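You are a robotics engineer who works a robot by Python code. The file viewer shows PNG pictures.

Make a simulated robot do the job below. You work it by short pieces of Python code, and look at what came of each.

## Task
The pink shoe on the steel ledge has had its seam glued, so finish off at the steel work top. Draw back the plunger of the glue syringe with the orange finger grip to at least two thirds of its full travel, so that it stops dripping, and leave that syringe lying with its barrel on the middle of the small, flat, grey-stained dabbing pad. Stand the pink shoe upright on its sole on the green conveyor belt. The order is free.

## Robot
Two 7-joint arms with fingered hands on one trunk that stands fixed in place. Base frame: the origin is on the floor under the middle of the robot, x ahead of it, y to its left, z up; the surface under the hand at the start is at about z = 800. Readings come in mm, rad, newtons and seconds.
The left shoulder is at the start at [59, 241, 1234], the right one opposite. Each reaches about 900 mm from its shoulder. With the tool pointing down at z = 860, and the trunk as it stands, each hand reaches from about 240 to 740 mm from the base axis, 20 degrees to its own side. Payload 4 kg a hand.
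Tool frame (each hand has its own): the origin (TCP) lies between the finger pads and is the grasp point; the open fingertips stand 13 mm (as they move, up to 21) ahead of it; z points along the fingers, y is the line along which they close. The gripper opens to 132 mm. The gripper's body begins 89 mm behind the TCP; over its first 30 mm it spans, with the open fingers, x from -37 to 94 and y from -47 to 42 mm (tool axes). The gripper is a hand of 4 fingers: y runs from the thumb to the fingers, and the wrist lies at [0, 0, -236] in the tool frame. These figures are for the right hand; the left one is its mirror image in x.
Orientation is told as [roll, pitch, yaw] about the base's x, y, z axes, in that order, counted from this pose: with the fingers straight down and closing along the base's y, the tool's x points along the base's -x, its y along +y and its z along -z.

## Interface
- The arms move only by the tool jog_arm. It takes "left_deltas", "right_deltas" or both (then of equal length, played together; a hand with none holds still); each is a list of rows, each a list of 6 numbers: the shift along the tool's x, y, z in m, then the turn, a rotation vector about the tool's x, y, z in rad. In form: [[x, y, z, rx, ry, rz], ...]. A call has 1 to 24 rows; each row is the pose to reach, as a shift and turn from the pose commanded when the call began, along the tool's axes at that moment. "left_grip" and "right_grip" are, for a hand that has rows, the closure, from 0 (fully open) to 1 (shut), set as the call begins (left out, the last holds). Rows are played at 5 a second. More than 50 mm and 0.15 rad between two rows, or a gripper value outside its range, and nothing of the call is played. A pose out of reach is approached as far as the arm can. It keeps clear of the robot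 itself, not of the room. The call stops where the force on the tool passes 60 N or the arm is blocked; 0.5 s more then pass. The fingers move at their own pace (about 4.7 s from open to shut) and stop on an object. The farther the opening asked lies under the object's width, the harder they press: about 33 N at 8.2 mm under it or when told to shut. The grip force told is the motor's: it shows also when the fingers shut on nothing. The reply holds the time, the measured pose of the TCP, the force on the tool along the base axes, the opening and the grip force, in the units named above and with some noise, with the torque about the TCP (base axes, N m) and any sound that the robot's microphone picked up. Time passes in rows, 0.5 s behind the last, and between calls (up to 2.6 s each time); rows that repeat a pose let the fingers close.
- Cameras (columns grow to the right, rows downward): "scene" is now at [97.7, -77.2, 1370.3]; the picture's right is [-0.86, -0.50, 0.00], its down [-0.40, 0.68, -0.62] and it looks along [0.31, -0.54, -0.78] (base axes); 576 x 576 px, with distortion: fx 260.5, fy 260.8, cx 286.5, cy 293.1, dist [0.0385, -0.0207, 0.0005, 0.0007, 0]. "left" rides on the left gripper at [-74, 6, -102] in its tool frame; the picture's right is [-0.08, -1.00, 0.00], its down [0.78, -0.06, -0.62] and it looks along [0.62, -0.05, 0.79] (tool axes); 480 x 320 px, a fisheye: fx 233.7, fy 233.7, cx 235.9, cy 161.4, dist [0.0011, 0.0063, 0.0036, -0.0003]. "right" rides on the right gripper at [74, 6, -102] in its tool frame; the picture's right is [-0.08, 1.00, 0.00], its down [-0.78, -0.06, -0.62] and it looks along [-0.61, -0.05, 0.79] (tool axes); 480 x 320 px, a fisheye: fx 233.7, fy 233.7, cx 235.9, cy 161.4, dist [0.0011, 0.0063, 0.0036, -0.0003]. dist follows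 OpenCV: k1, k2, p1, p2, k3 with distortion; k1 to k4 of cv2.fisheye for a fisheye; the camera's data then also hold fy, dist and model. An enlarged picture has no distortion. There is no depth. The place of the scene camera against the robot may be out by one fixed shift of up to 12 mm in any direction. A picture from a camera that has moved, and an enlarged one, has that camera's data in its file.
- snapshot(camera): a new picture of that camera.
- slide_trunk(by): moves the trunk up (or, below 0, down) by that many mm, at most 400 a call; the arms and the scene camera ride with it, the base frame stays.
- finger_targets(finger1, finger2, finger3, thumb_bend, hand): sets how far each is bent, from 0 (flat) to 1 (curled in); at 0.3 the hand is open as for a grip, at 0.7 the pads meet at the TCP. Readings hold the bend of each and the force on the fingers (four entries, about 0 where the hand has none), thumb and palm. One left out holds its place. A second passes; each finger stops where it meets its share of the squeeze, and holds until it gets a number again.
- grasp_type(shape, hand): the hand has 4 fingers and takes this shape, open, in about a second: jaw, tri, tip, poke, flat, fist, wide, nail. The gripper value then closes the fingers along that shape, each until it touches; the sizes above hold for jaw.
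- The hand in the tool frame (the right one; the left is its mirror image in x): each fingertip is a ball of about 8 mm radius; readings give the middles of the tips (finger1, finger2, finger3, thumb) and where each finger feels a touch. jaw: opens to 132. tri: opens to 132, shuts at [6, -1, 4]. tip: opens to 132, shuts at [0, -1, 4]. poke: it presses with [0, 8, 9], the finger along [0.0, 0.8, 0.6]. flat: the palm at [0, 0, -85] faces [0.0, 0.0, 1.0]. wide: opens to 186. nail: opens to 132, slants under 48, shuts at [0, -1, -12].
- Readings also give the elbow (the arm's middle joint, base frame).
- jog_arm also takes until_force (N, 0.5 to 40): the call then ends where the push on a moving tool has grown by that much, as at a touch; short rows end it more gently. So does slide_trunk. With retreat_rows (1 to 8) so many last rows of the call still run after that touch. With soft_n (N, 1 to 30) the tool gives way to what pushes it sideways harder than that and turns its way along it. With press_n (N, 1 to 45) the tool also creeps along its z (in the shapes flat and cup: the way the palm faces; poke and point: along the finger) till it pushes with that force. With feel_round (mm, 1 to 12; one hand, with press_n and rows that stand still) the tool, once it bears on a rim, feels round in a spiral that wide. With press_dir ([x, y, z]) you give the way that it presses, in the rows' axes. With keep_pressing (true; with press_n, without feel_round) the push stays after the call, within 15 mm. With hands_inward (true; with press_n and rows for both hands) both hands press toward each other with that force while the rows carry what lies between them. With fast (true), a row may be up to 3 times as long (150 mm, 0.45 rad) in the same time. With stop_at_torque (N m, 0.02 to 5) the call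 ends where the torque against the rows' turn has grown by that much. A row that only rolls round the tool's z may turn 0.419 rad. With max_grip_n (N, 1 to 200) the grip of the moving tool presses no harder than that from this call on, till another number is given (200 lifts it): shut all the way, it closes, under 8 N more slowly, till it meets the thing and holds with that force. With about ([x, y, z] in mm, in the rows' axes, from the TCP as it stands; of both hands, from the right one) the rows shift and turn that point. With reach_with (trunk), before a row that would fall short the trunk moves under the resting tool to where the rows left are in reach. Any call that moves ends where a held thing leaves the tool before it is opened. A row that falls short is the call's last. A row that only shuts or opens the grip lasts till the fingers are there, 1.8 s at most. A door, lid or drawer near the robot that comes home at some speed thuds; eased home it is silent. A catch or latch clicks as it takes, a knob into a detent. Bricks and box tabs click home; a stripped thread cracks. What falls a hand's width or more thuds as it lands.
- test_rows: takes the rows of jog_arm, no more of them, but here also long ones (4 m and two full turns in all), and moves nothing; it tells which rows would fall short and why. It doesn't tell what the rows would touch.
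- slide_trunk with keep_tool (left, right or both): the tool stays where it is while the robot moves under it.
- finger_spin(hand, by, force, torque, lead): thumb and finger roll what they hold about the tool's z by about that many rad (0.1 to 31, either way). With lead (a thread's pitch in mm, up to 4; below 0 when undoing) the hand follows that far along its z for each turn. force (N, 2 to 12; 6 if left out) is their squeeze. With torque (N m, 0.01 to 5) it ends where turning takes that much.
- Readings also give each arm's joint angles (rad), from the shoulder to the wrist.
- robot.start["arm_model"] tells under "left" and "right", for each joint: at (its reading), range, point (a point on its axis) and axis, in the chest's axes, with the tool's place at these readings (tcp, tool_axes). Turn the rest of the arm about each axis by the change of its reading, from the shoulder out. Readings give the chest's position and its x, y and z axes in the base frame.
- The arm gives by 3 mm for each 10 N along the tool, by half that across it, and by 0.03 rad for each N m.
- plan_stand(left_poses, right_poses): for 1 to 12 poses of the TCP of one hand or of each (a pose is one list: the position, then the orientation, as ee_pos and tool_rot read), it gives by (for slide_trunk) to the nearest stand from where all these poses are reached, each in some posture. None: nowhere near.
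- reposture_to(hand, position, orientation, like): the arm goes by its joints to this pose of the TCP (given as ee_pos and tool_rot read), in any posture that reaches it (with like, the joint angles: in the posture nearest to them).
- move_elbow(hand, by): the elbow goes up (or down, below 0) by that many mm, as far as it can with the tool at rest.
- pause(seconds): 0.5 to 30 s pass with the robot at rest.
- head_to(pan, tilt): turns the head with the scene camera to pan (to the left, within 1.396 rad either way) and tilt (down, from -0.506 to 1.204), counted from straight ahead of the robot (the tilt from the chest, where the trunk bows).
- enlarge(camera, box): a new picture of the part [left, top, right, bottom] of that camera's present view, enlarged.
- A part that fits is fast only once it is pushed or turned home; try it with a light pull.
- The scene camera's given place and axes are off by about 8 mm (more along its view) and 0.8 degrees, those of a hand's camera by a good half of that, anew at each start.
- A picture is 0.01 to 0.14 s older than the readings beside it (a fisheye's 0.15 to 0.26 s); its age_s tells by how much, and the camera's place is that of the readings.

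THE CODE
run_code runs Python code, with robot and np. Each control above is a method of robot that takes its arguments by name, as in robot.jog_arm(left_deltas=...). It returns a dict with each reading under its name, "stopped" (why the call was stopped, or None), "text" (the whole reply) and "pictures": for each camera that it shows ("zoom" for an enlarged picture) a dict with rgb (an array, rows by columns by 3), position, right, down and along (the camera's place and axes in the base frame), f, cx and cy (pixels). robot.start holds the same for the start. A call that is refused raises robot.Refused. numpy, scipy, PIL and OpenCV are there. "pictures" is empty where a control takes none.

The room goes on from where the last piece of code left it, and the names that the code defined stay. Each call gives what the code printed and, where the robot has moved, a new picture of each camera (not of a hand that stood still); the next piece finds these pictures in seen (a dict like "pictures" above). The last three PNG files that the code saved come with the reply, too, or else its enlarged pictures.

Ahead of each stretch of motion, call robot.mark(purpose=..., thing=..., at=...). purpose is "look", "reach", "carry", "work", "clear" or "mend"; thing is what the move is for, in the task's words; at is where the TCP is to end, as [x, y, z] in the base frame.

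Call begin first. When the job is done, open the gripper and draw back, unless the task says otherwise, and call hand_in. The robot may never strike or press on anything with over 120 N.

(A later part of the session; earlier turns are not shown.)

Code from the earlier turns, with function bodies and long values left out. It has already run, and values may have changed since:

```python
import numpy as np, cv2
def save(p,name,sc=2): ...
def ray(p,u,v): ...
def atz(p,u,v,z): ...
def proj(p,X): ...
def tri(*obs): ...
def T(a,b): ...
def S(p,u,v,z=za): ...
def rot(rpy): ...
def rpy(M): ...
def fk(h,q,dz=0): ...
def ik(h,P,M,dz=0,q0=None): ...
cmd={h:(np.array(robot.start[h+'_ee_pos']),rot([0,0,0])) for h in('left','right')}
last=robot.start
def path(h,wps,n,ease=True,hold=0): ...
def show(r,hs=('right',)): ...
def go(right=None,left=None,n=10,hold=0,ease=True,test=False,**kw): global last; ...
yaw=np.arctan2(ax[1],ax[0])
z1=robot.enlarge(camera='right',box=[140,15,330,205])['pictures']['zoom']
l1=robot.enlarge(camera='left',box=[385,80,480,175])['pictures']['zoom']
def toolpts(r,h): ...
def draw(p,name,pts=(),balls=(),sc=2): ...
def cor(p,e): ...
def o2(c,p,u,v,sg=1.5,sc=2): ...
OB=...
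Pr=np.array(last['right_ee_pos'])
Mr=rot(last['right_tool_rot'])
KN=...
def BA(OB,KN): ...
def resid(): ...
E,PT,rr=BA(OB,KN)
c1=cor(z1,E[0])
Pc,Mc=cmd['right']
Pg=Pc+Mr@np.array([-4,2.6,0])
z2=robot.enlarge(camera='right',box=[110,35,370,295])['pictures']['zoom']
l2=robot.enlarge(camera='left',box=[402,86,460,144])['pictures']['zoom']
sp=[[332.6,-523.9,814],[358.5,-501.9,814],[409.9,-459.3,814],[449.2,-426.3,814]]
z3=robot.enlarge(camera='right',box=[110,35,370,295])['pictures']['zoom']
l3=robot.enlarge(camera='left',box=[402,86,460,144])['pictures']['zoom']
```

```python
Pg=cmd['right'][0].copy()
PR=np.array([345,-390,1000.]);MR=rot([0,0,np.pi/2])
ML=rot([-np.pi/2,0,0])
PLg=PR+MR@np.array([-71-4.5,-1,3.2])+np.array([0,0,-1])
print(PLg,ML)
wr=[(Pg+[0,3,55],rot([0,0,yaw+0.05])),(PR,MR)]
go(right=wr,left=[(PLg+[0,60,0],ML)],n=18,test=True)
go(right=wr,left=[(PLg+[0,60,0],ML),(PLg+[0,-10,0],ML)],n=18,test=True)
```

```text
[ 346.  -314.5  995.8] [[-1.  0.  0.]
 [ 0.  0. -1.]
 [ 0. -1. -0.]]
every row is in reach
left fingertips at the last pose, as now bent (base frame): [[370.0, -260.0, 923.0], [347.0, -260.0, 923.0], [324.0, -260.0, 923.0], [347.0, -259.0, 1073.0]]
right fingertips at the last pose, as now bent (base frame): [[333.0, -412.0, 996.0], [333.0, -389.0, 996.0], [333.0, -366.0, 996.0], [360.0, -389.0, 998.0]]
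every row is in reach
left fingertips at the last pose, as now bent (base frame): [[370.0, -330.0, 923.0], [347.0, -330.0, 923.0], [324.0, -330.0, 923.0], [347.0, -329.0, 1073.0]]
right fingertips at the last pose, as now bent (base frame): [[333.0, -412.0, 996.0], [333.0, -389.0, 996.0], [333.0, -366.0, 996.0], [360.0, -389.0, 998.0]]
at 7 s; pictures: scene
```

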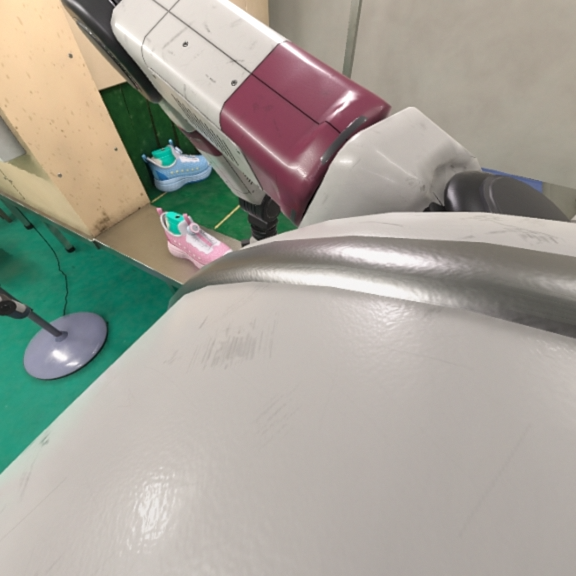

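```python
robot.mark(purpose='reach',thing='plunger of the glue syringe',at=PLg.tolist())
r=go(right=wr,left=[(PLg+[0,60,0],ML)],n=18,left_grip=0.6)
zr4=robot.enlarge(camera='right',box=[160,130,310,280])['pictures']['zoom']
zl4=robot.enlarge(camera='left',box=[130,10,340,220])['pictures']['zoom']
def W(h,t,r=None):
    r=r or last
    return np.array(r[h+'_ee_pos'])+rot(r[h+'_tool_rot'])@np.array(t,float)
sp=[W('right',[x,-1,3.2]) for x in(64,30,-37,-68,-80,-95.5)]
draw(cor(zr4,E[0]),'a.png',sp,toolpts(last,'left'));draw(cor(zl4,E[1]),'b.png',sp,toolpts(last,'right')+toolpts(last,'left'))
```

```text
t 10.8 stopped None
{'ee_pos': [345.6, -388.1, 1000.6], 'tool_rot': [-0.002, 0.001, 1.571], 'force': [0.3, -0.5, 0.4], 'ft_torque': [0.0, -0.02, 0.02], 'width': 12.0, 'finger_force': 24.7, 'shape': 'jaw', 'bend': [0.68, 0.68, 0.68, 0.66], 'finger forces': [7.3, 8.2, 7.8, 0.0, 24.0, 0.0], 'fingertips': [[22.7, 12.4, 5.5], [0.9, 11.6, 5.0], [-23.5, 11.9, 4.4], [-0.5, -15.9, 3.2]], 'touch': [[22.9, 6.6, 3.7], [0.6, 7.0, 4.3], [-22.7, 7.4, 3.7], [0.4, -8.7, 2.7]], 'joint angles': [2.538, -0.136, -0.639, 2.318, -2.169, 0.565, -1.372], 'elbow': [282.3, -210.0, 1495.8]}
{'ee_pos': [347.4, -255.3, 996.2], 'tool_rot': [-1.571, -0.005, 0.001], 'force': [0.5, 0.1, -0.6], 'ft_torque': [-0.01, 0.01, 0.0], 'width': 52.9, 'finger_force': 0.0, 'shape': 'jaw', 'bend': [0.54, 0.54, 0.54, 0.54], 'finger forces': [0.0, 0.0, 0.1, 0.1, 0.0, 0.0], 'fingertips': [[-23.2, 34.7, 5.3], [0.1, 35.2, 5.1], [23.0, 34.4, 5.3], [-0.3, -35.7, 4.2]], 'joint angles': [0.918, 0.253, 1.567, 1.815, 0.48, -0.009, 0.4], 'elbow': [321.0, 296.4, 1017.3]}
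{"left joints allow a turn about the tool's z of": [5.236, -3.491], "right joints allow a turn about the tool's z of": [1.047, -2.269], 'trunk travel left (down, up)': [-246.0, 105.0], 'chest position': [39.2, -0.1, 1235.3]}
at 11 s; pictures: scene, right, left, a.png, b.png
```

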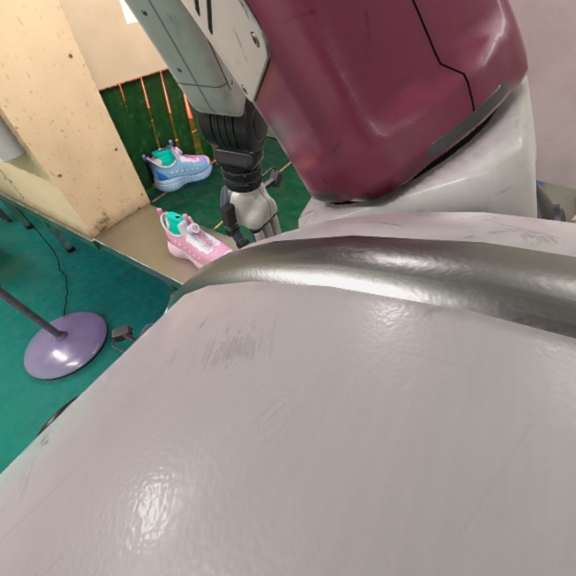

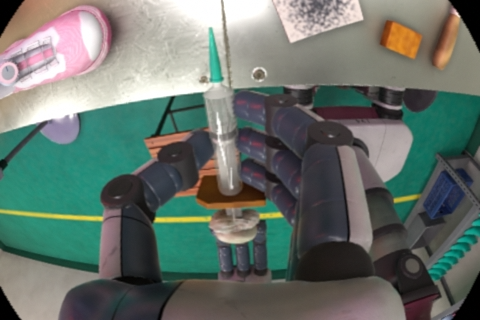

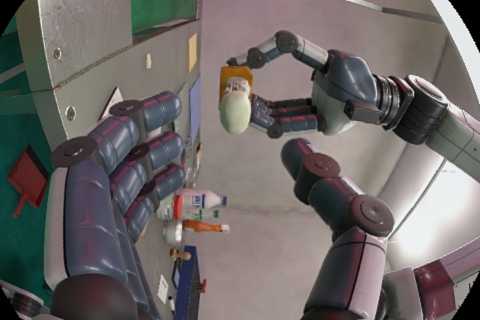

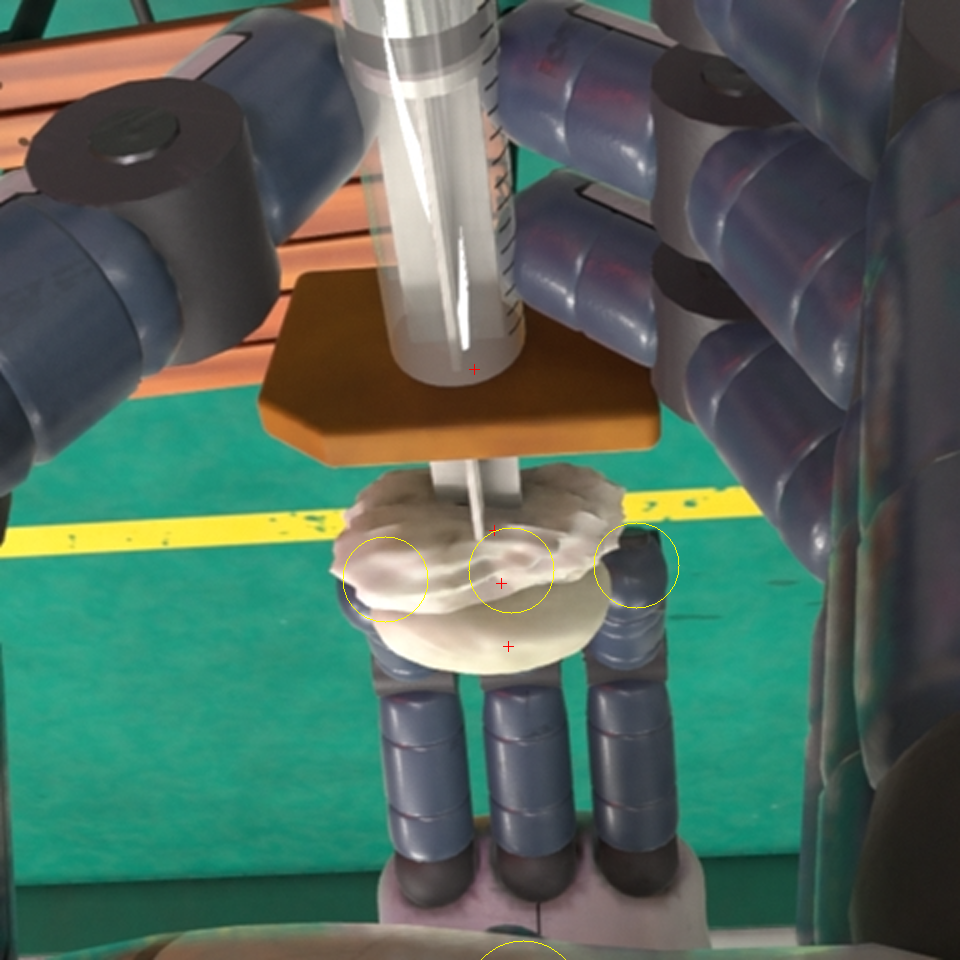

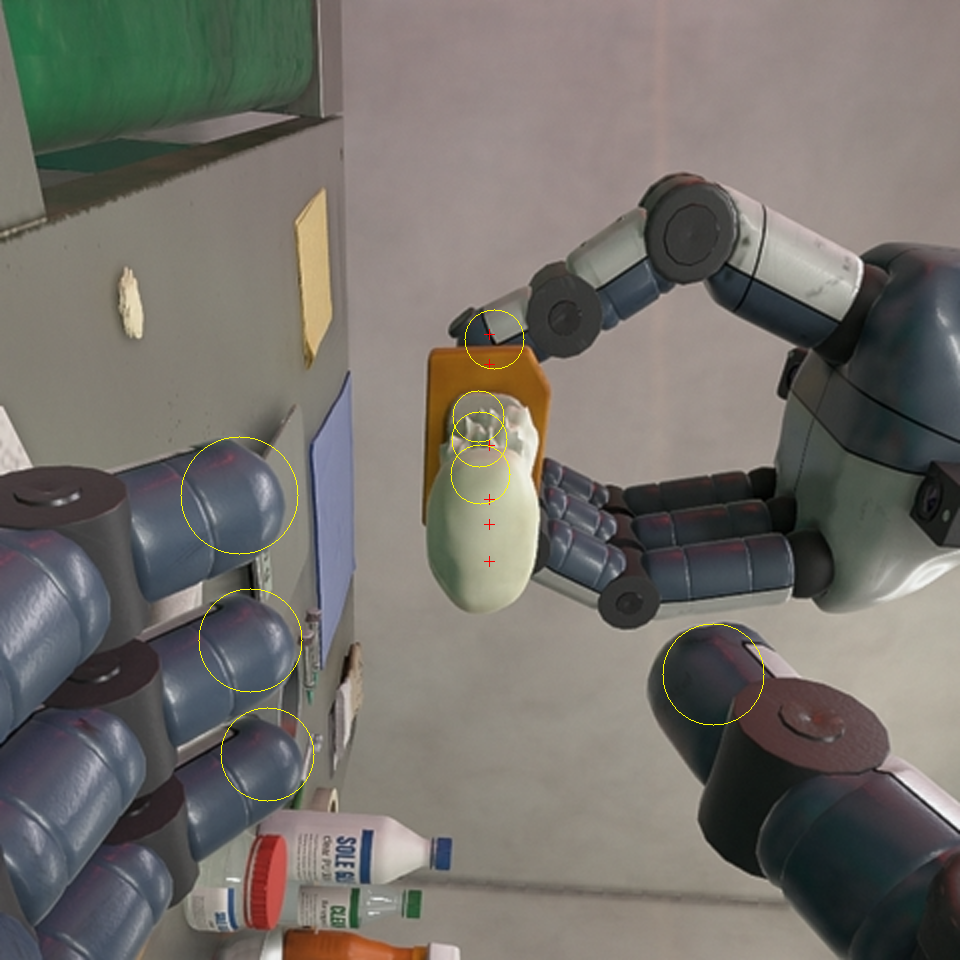

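```python
pr4=seen['right']
zpad=robot.enlarge(camera='right',box=[265,0,375,110])['pictures']['zoom']
zshoe=robot.enlarge(camera='right',box=[0,0,120,120])['pictures']['zoom']
PL=cmd['left'][0]+[0.3,-57,0]
robot.mark(purpose='reach',thing='plunger of the glue syringe',at=PL.tolist())
r=go(left=[(PL,ML)],n=6,left_grip=0.68)
zr5=robot.enlarge(camera='right',box=[160,130,310,280])['pictures']['zoom']
zl5=robot.enlarge(camera='left',box=[130,50,340,260])['pictures']['zoom']
sp=[W('right',[x,-1,3.2]) for x in(64,30,-37,-68,-80,-95.5)]
draw(cor(zr5,E[0]),'a.png',sp,toolpts(last,'left'));draw(cor(zl5,E[1]),'b.png',sp,toolpts(last,'left'))
```

```text
t 12.4 stopped None
{'ee_pos': [347.4, -312.1, 997.0], 'tool_rot': [-1.569, -0.004, 0.003], 'force': [-0.5, -0.9, 0.3], 'ft_torque': [0.02, -0.01, -0.01], 'width': 42.6, 'finger_force': 0.0, 'shape': 'jaw', 'bend': [0.58, 0.58, 0.58, 0.57], 'finger forces': [0.0, 0.0, 0.0, 0.0, 0.0, 0.0], 'fingertips': [[-22.5, 28.0, 5.4], [0.6, 28.6, 5.8], [23.3, 27.6, 5.3], [-0.7, -30.6, 3.2]], 'joint angles': [0.911, 0.087, 1.576, 1.663, 0.476, 0.009, 0.398], 'elbow': [326.2, 239.6, 1014.1]}
{"left joints allow a turn about the tool's z of": [5.76, -4.014], 'trunk travel left (down, up)': [-246.0, 105.0], 'chest position': [39.2, 0.0, 1235.3]}
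at 12 s; pictures: scene, left, a.png, b.png
```

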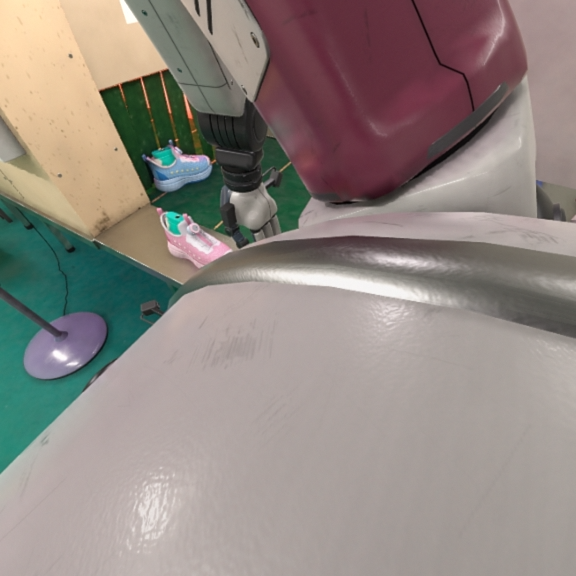

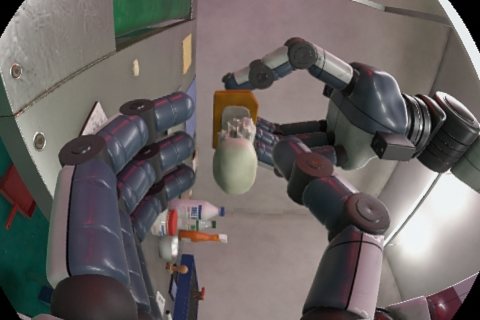

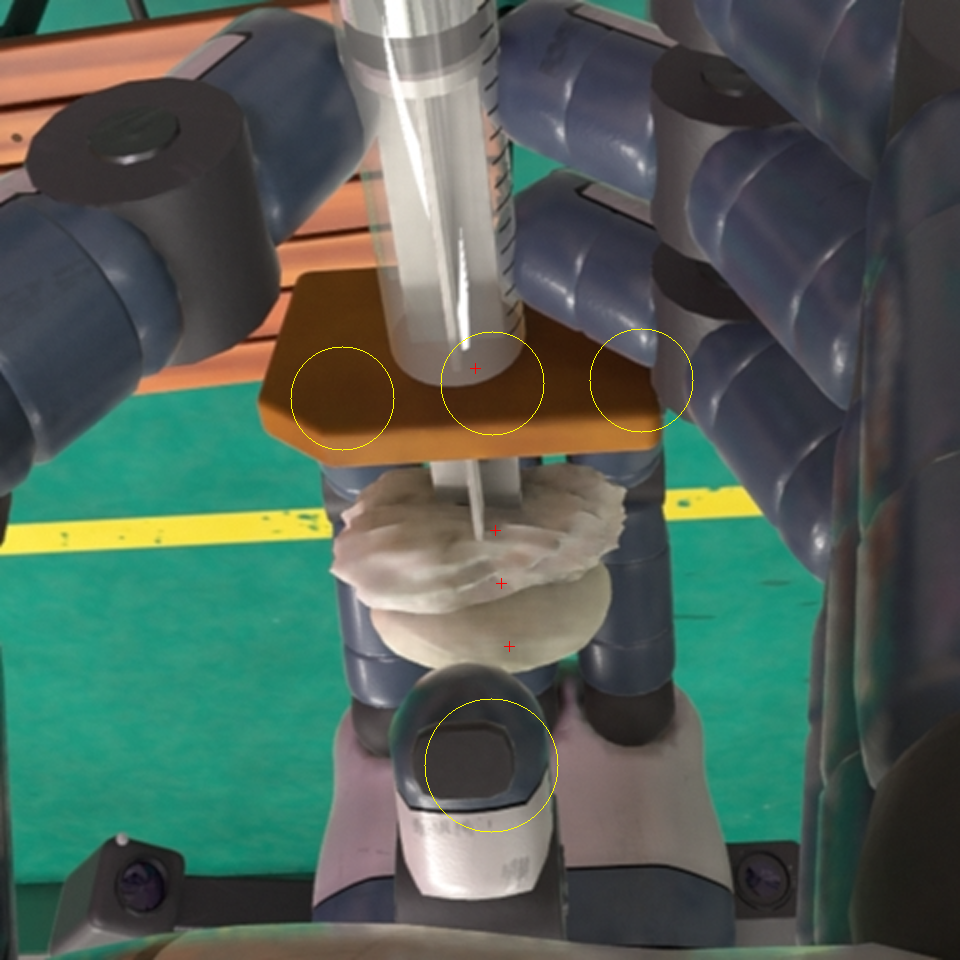

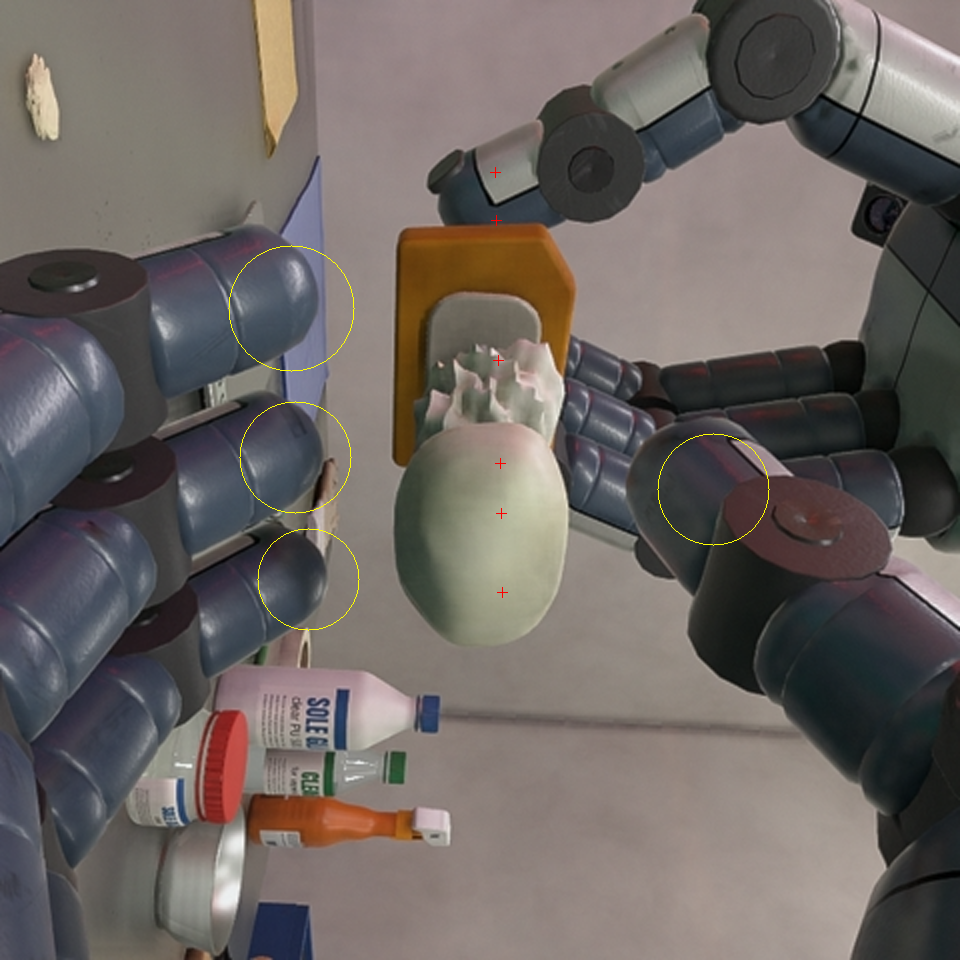

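```python
zb0=robot.enlarge(camera='right',box=[160,70,300,210])['pictures']['zoom']
r=go(left=[cmd['left']],n=1,left_grip=1.0,max_grip_n=20)
show(r)
zr6=robot.enlarge(camera='right',box=[110,35,370,295])['pictures']['zoom']
zl6=robot.enlarge(camera='left',box=[130,50,340,260])['pictures']['zoom']
draw(cor(zr6,E[0]),'a.png');draw(cor(zl6,E[1]),'b.png');save(zb0,'c.png')
```

```text
t 15.1 stopped None
{'ee_pos': [347.3, -312.6, 997.1], 'tool_rot': [-1.569, -0.005, 0.003], 'force': [-0.5, -1.1, 0.0], 'mean force': [-0.02, -0.12, -0.07], 'ft_torque': [0.01, -0.07, 0.03], 'width': 11.0, 'finger_force': 20.2, 'shape': 'jaw', 'bend': [0.72, 0.66, 0.68, 0.65], 'finger forces': [2.6, 5.8, 6.0, 0.0, 13.6, 0.1], 'fingertips': [[-23.0, 3.7, 3.9], [0.6, 14.1, 5.0], [21.9, 10.8, 5.0], [0.0, -14.9, 3.7]], 'touch': [[-16.8, 1.0, 4.9], [0.1, 9.2, 3.8], [20.3, 6.4, 3.8], [-0.4, -8.9, 2.5]], 'joint angles': [0.911, 0.086, 1.576, 1.663, 0.475, 0.01, 0.396], 'elbow': [325.6, 240.8, 1013.4]}
{"left joints allow a turn about the tool's z of": [5.76, -4.014], 'trunk travel left (down, up)': [-246.0, 105.0], 'chest position': [39.2, 0.0, 1235.3]}
t 15.1 stopped None
{'ee_pos': [345.7, -388.0, 1000.5], 'tool_rot': [-0.001, -0.001, 1.571], 'force': [1.3, 1.3, -1.0], 'mean force': [0.03, 0.08, -0.13], 'ft_torque': [-0.01, 0.06, -0.04], 'width': 12.1, 'finger_force': 24.7, 'shape': 'jaw', 'bend': [0.68, 0.68, 0.68, 0.66], 'finger forces': [7.4, 7.6, 7.4, 0.1, 23.3, 0.0], 'fingertips': [[22.7, 12.4, 5.5], [0.9, 11.6, 5.0], [-23.5, 11.9, 4.4], [-0.5, -15.9, 3.2]], 'touch': [[23.3, 6.5, 3.9], [-0.3, 7.2, 3.5], [-22.6, 7.3, 4.2], [0.2, -9.5, 3.5]], 'joint angles': [2.534, -0.138, -0.641, 2.314, -2.169, 0.569, -1.368], 'elbow': [280.7, -210.2, 1493.7]}
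{"left joints allow a turn about the tool's z of": [5.76, -4.014], 'trunk travel left (down, up)': [-246.0, 105.0], 'chest position': [39.2, 0.0, 1235.3]}
at 15 s; pictures: scene, left, a.png, b.png, c.png
```

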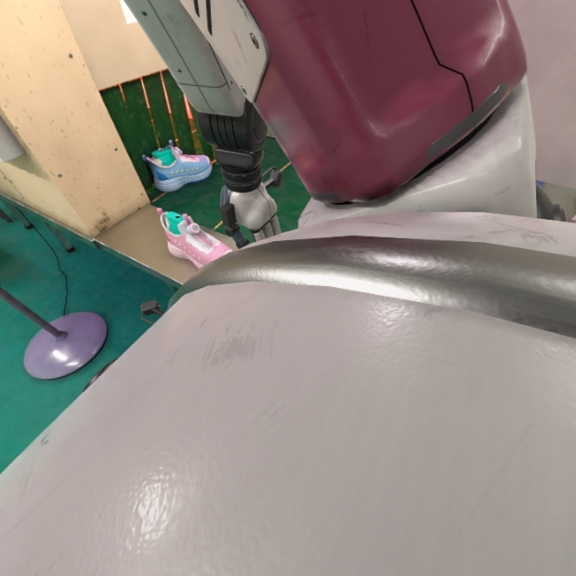

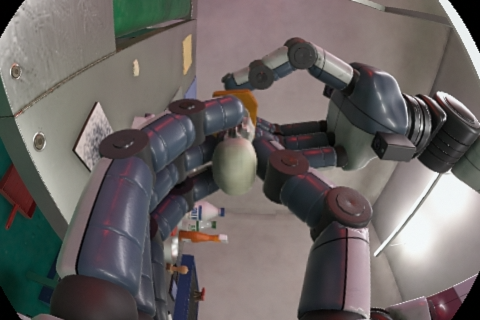

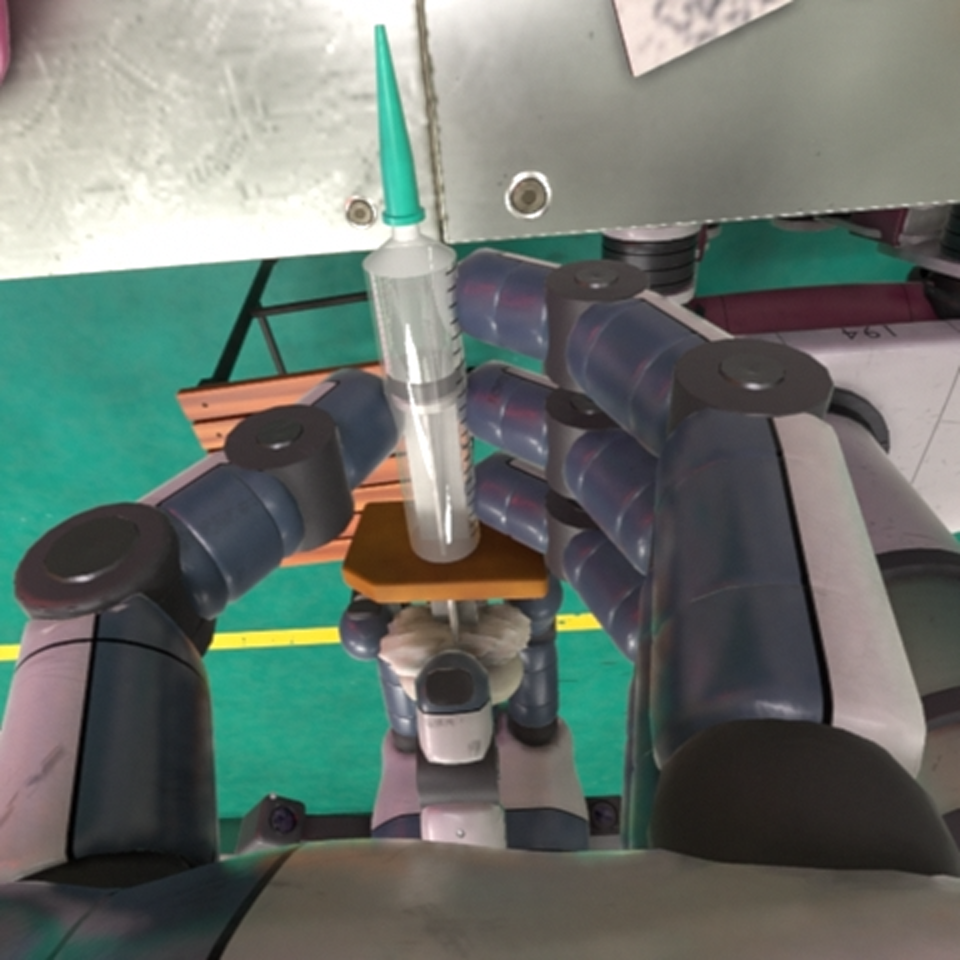

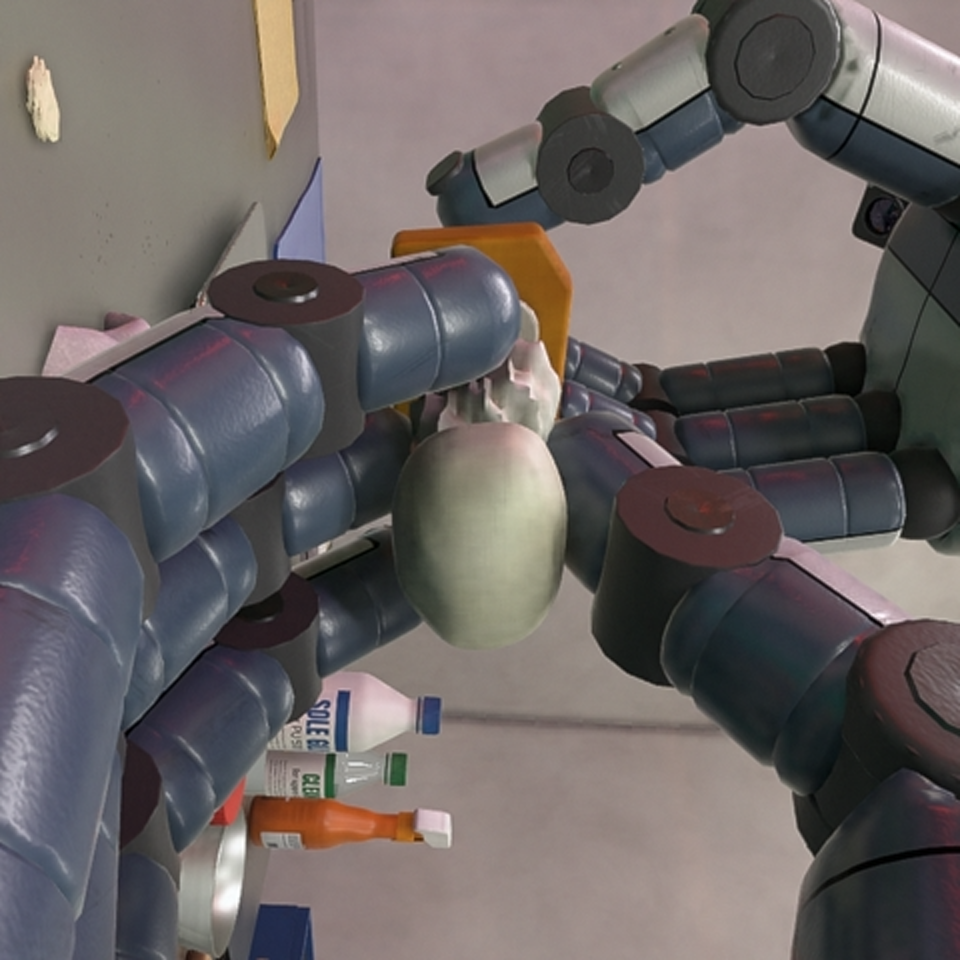

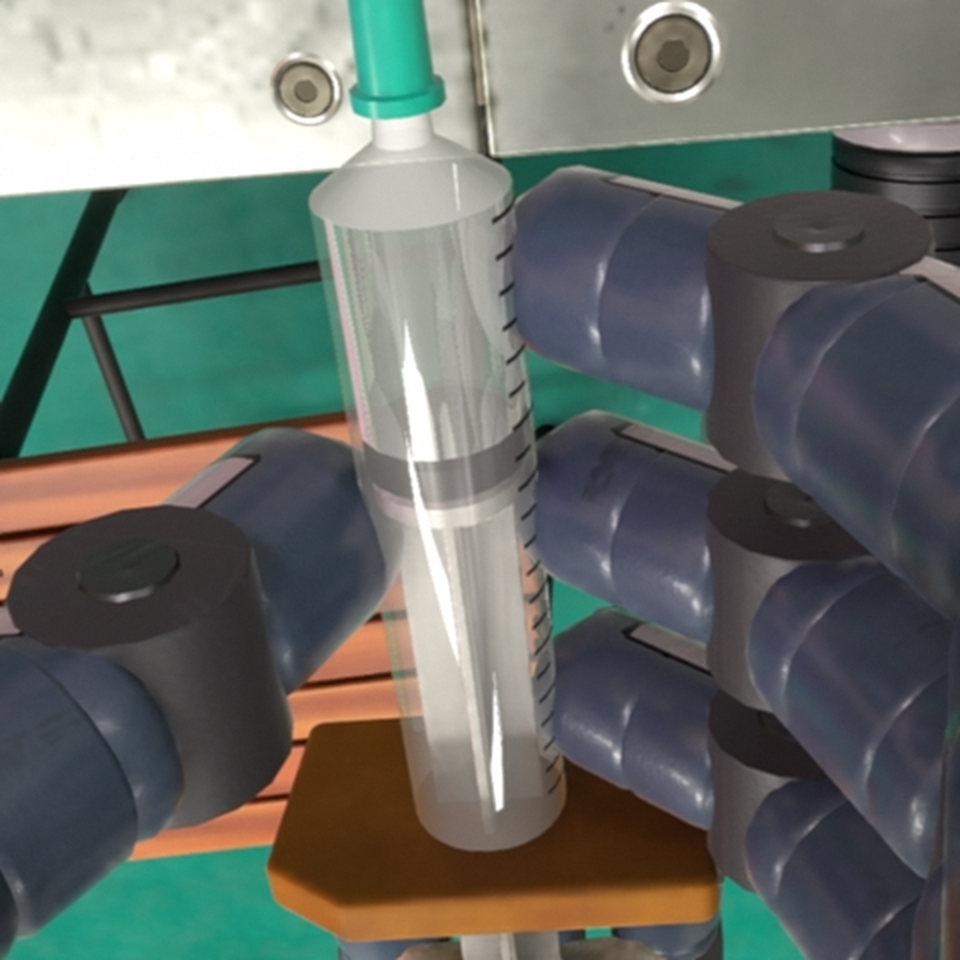

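```python
PL2=cmd['left'][0]+[0.2,33,0]
robot.mark(purpose='work',thing='plunger of the glue syringe',at=PL2.tolist())
r=go(left=[(PL2,ML)],n=11,until_force=14)
show(r)
zb1=robot.enlarge(camera='right',box=[160,70,300,210])['pictures']['zoom']
zr7=robot.enlarge(camera='right',box=[110,35,370,295])['pictures']['zoom']
zl7=robot.enlarge(camera='left',box=[130,30,340,240])['pictures']['zoom']
draw(cor(zr7,E[0]),'a.png');draw(cor(zl7,E[1]),'b.png');save(zb1,'c.png')
```

```text
t 17.7 stopped None
{'ee_pos': [347.9, -280.2, 997.1], 'tool_rot': [-1.568, -0.005, 0.005], 'force': [0.7, -2.7, 0.3], 'ft_torque': [0.0, -0.03, 0.02], 'width': 10.3, 'finger_force': 20.3, 'shape': 'jaw', 'bend': [0.72, 0.66, 0.68, 0.66], 'finger forces': [3.9, 6.7, 6.3, 0.0, 15.4, 0.1], 'fingertips': [[-23.1, 3.3, 4.1], [0.6, 14.1, 5.0], [21.9, 10.8, 5.0], [0.0, -14.9, 3.7]], 'touch': [[-18.4, -0.2, 4.6], [-0.4, 9.5, 4.3], [19.1, 6.4, 3.8], [-0.6, -9.9, 2.4]], 'joint angles': [0.911, 0.18, 1.576, 1.754, 0.475, 0.009, 0.398], 'elbow': [321.5, 273.0, 1015.2]}
{"left joints allow a turn about the tool's z of": [6.283, -4.887], 'trunk travel left (down, up)': [-246.0, 105.0], 'chest position': [39.2, 0.0, 1235.3]}
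t 17.7 stopped None
{'ee_pos': [344.4, -388.5, 1000.7], 'tool_rot': [-0.001, -0.001, 1.571], 'force': [-0.4, 1.6, -0.5], 'ft_torque': [0.03, 0.06, -0.03], 'width': 11.9, 'finger_force': 25.7, 'shape': 'jaw', 'bend': [0.68, 0.68, 0.68, 0.66], 'finger forces': [7.4, 7.7, 7.1, 0.1, 22.8, 0.0], 'fingertips': [[22.7, 12.4, 5.5], [0.9, 11.6, 5.0], [-23.5, 11.9, 4.4], [-0.5, -15.9, 3.2]], 'touch': [[23.0, 6.8, 4.3], [-0.2, 7.0, 4.7], [-23.2, 6.0, 4.3], [-0.3, -9.0, 2.1]], 'joint angles': [2.536, -0.138, -0.639, 2.316, -2.169, 0.569, -1.368], 'elbow': [280.7, -210.2, 1493.7]}
{"left joints allow a turn about the tool's z of": [6.283, -4.887], 'trunk travel left (down, up)': [-246.0, 105.0], 'chest position': [39.2, 0.0, 1235.3]}
at 18 s; pictures: scene, left, a.png, b.png, c.png
```

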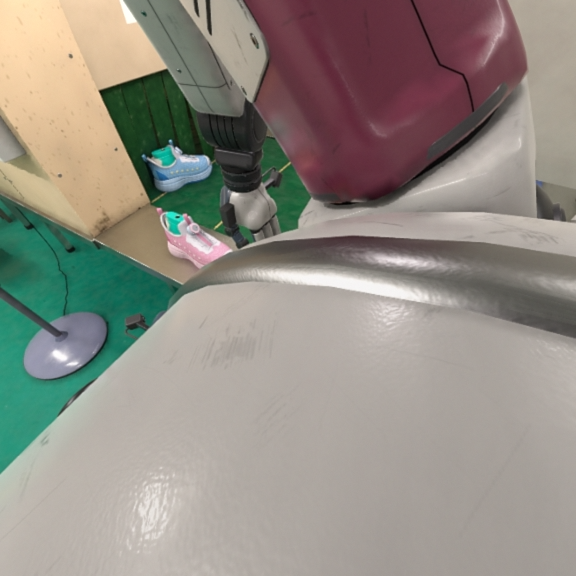

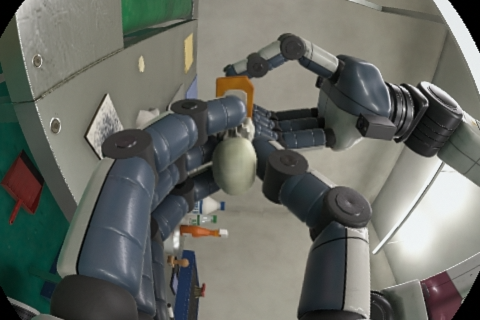

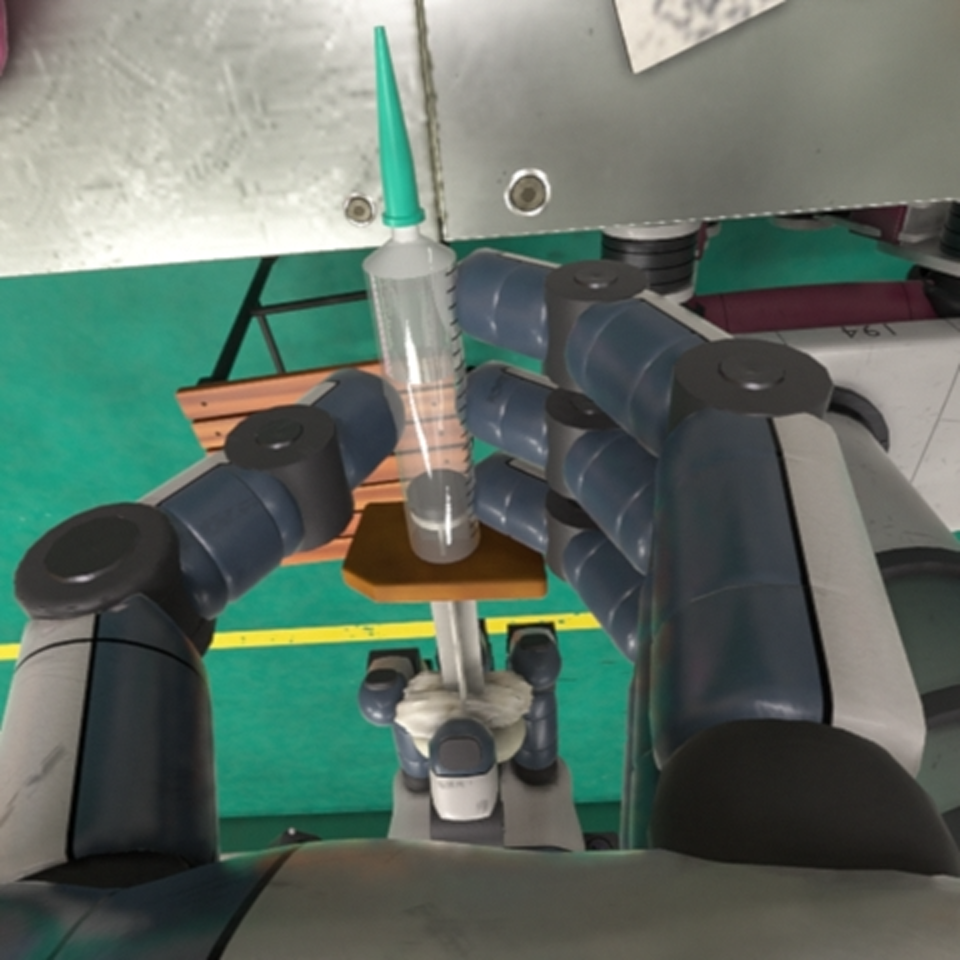

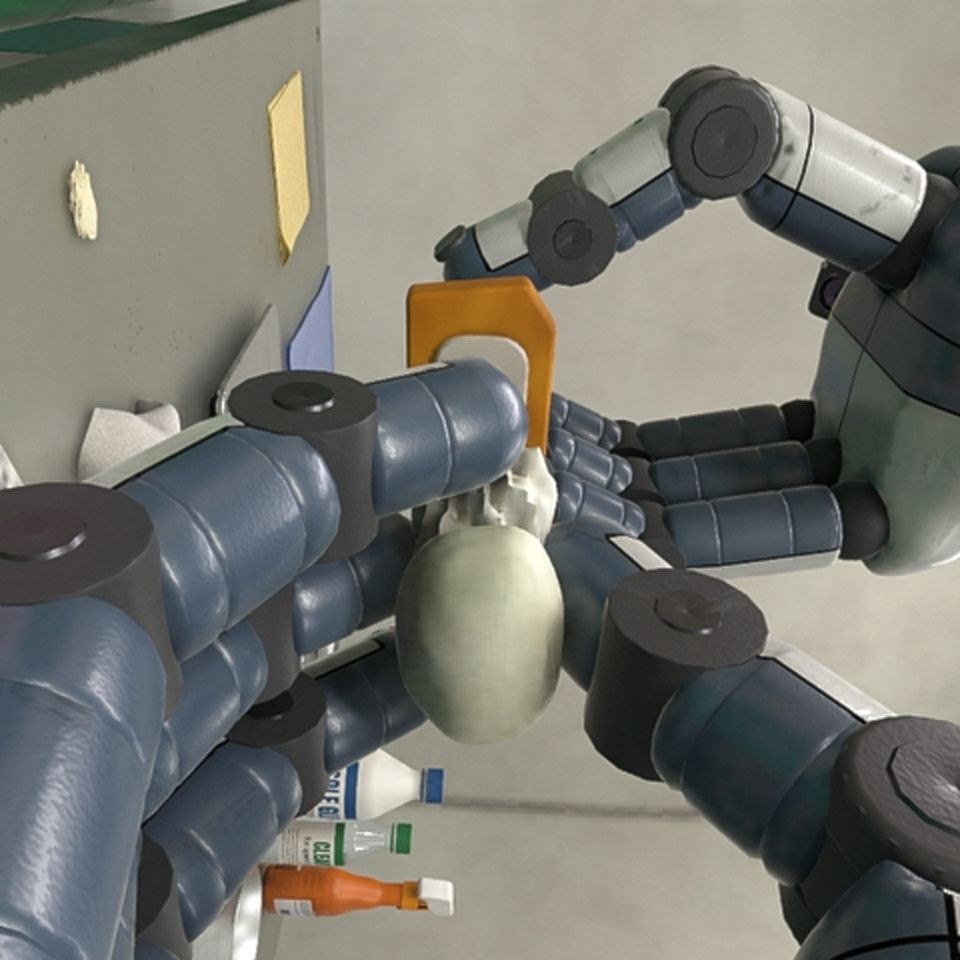

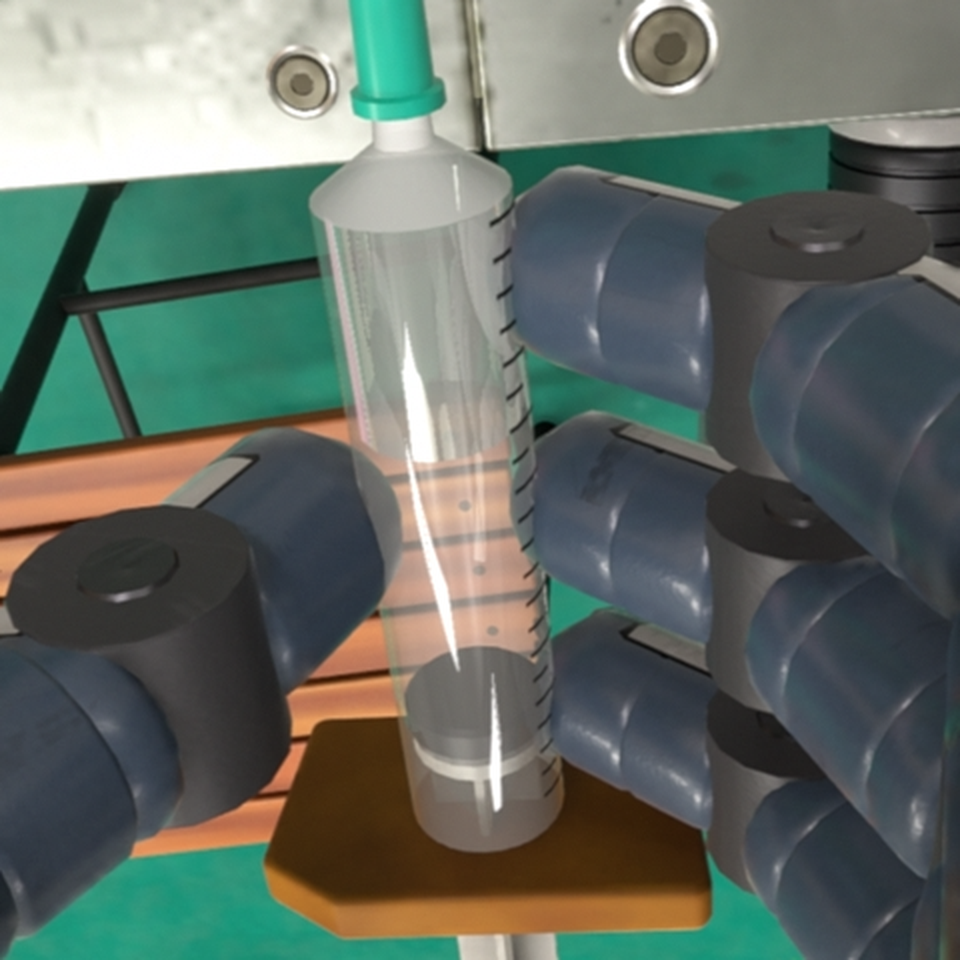

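```python
def onaxis(p,u,v,A,d):
    o,w=ray(p,u,v);t=np.linalg.lstsq(np.array([d,-w]).T,o-A,rcond=None)[0];return round(float(t[0]),1)
A_=W('right',[0,-1,3.2]);d_=rot(last['right_tool_rot'])[:,0]
cb=cor(zb1,E[0])
print({n:onaxis(cb,u/2-.5,v/2-.5,A_,d_) for n,(u,v) in dict(shoulder=(411,195),old=(441,420),stopper=(478,692),end=(488,797)).items()})
OB['padA'].append(o2(0,z2,0,0));OB['padA'].pop()
cl=cor(l1,E[1])
pc=[atz(cl,u/2-.5,v/2-.5,804.2) for u,v in [(211,657),(36,689),(7,826),(157,801)]]
print(np.round(pc,1),np.mean(pc,0))
draw(cor(zpad,E[0]),'a.png',pc+[np.mean(pc,0)]);draw(cor(zshoe,E[0]),'b.png',[PT[k] for k in('dial','lx1','lx2')])
zl8=robot.enlarge(camera='left',box=[60,70,180,190])['pictures']['zoom']
draw(cor(zl8,E[1]),'c.png',pc+[np.mean(pc,0)])
print('block',[atz(cor(pr4,E[0]),u,v,800).round(0) for u,v in[(381,45),(415,59),(388,20),(440,68)]])
```

```text
{'shoulder': 32.7, 'old': 12.8, 'stopper': -18.0, 'end': -32.5}
[[ 296.4 -494.4  804.2]
 [ 268.1 -413.   804.2]
 [ 165.  -454.2  804.2]
 [ 193.2 -533.3  804.2]] [ 230.675 -473.72   804.2  ]
block [array([ 129., -416.,  800.]), array([  58., -401.,  800.]), array([ 122., -455.,  800.]), array([  -8., -393.,  800.])]
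at 18 s; pictures: a.png, b.png, c.png
```

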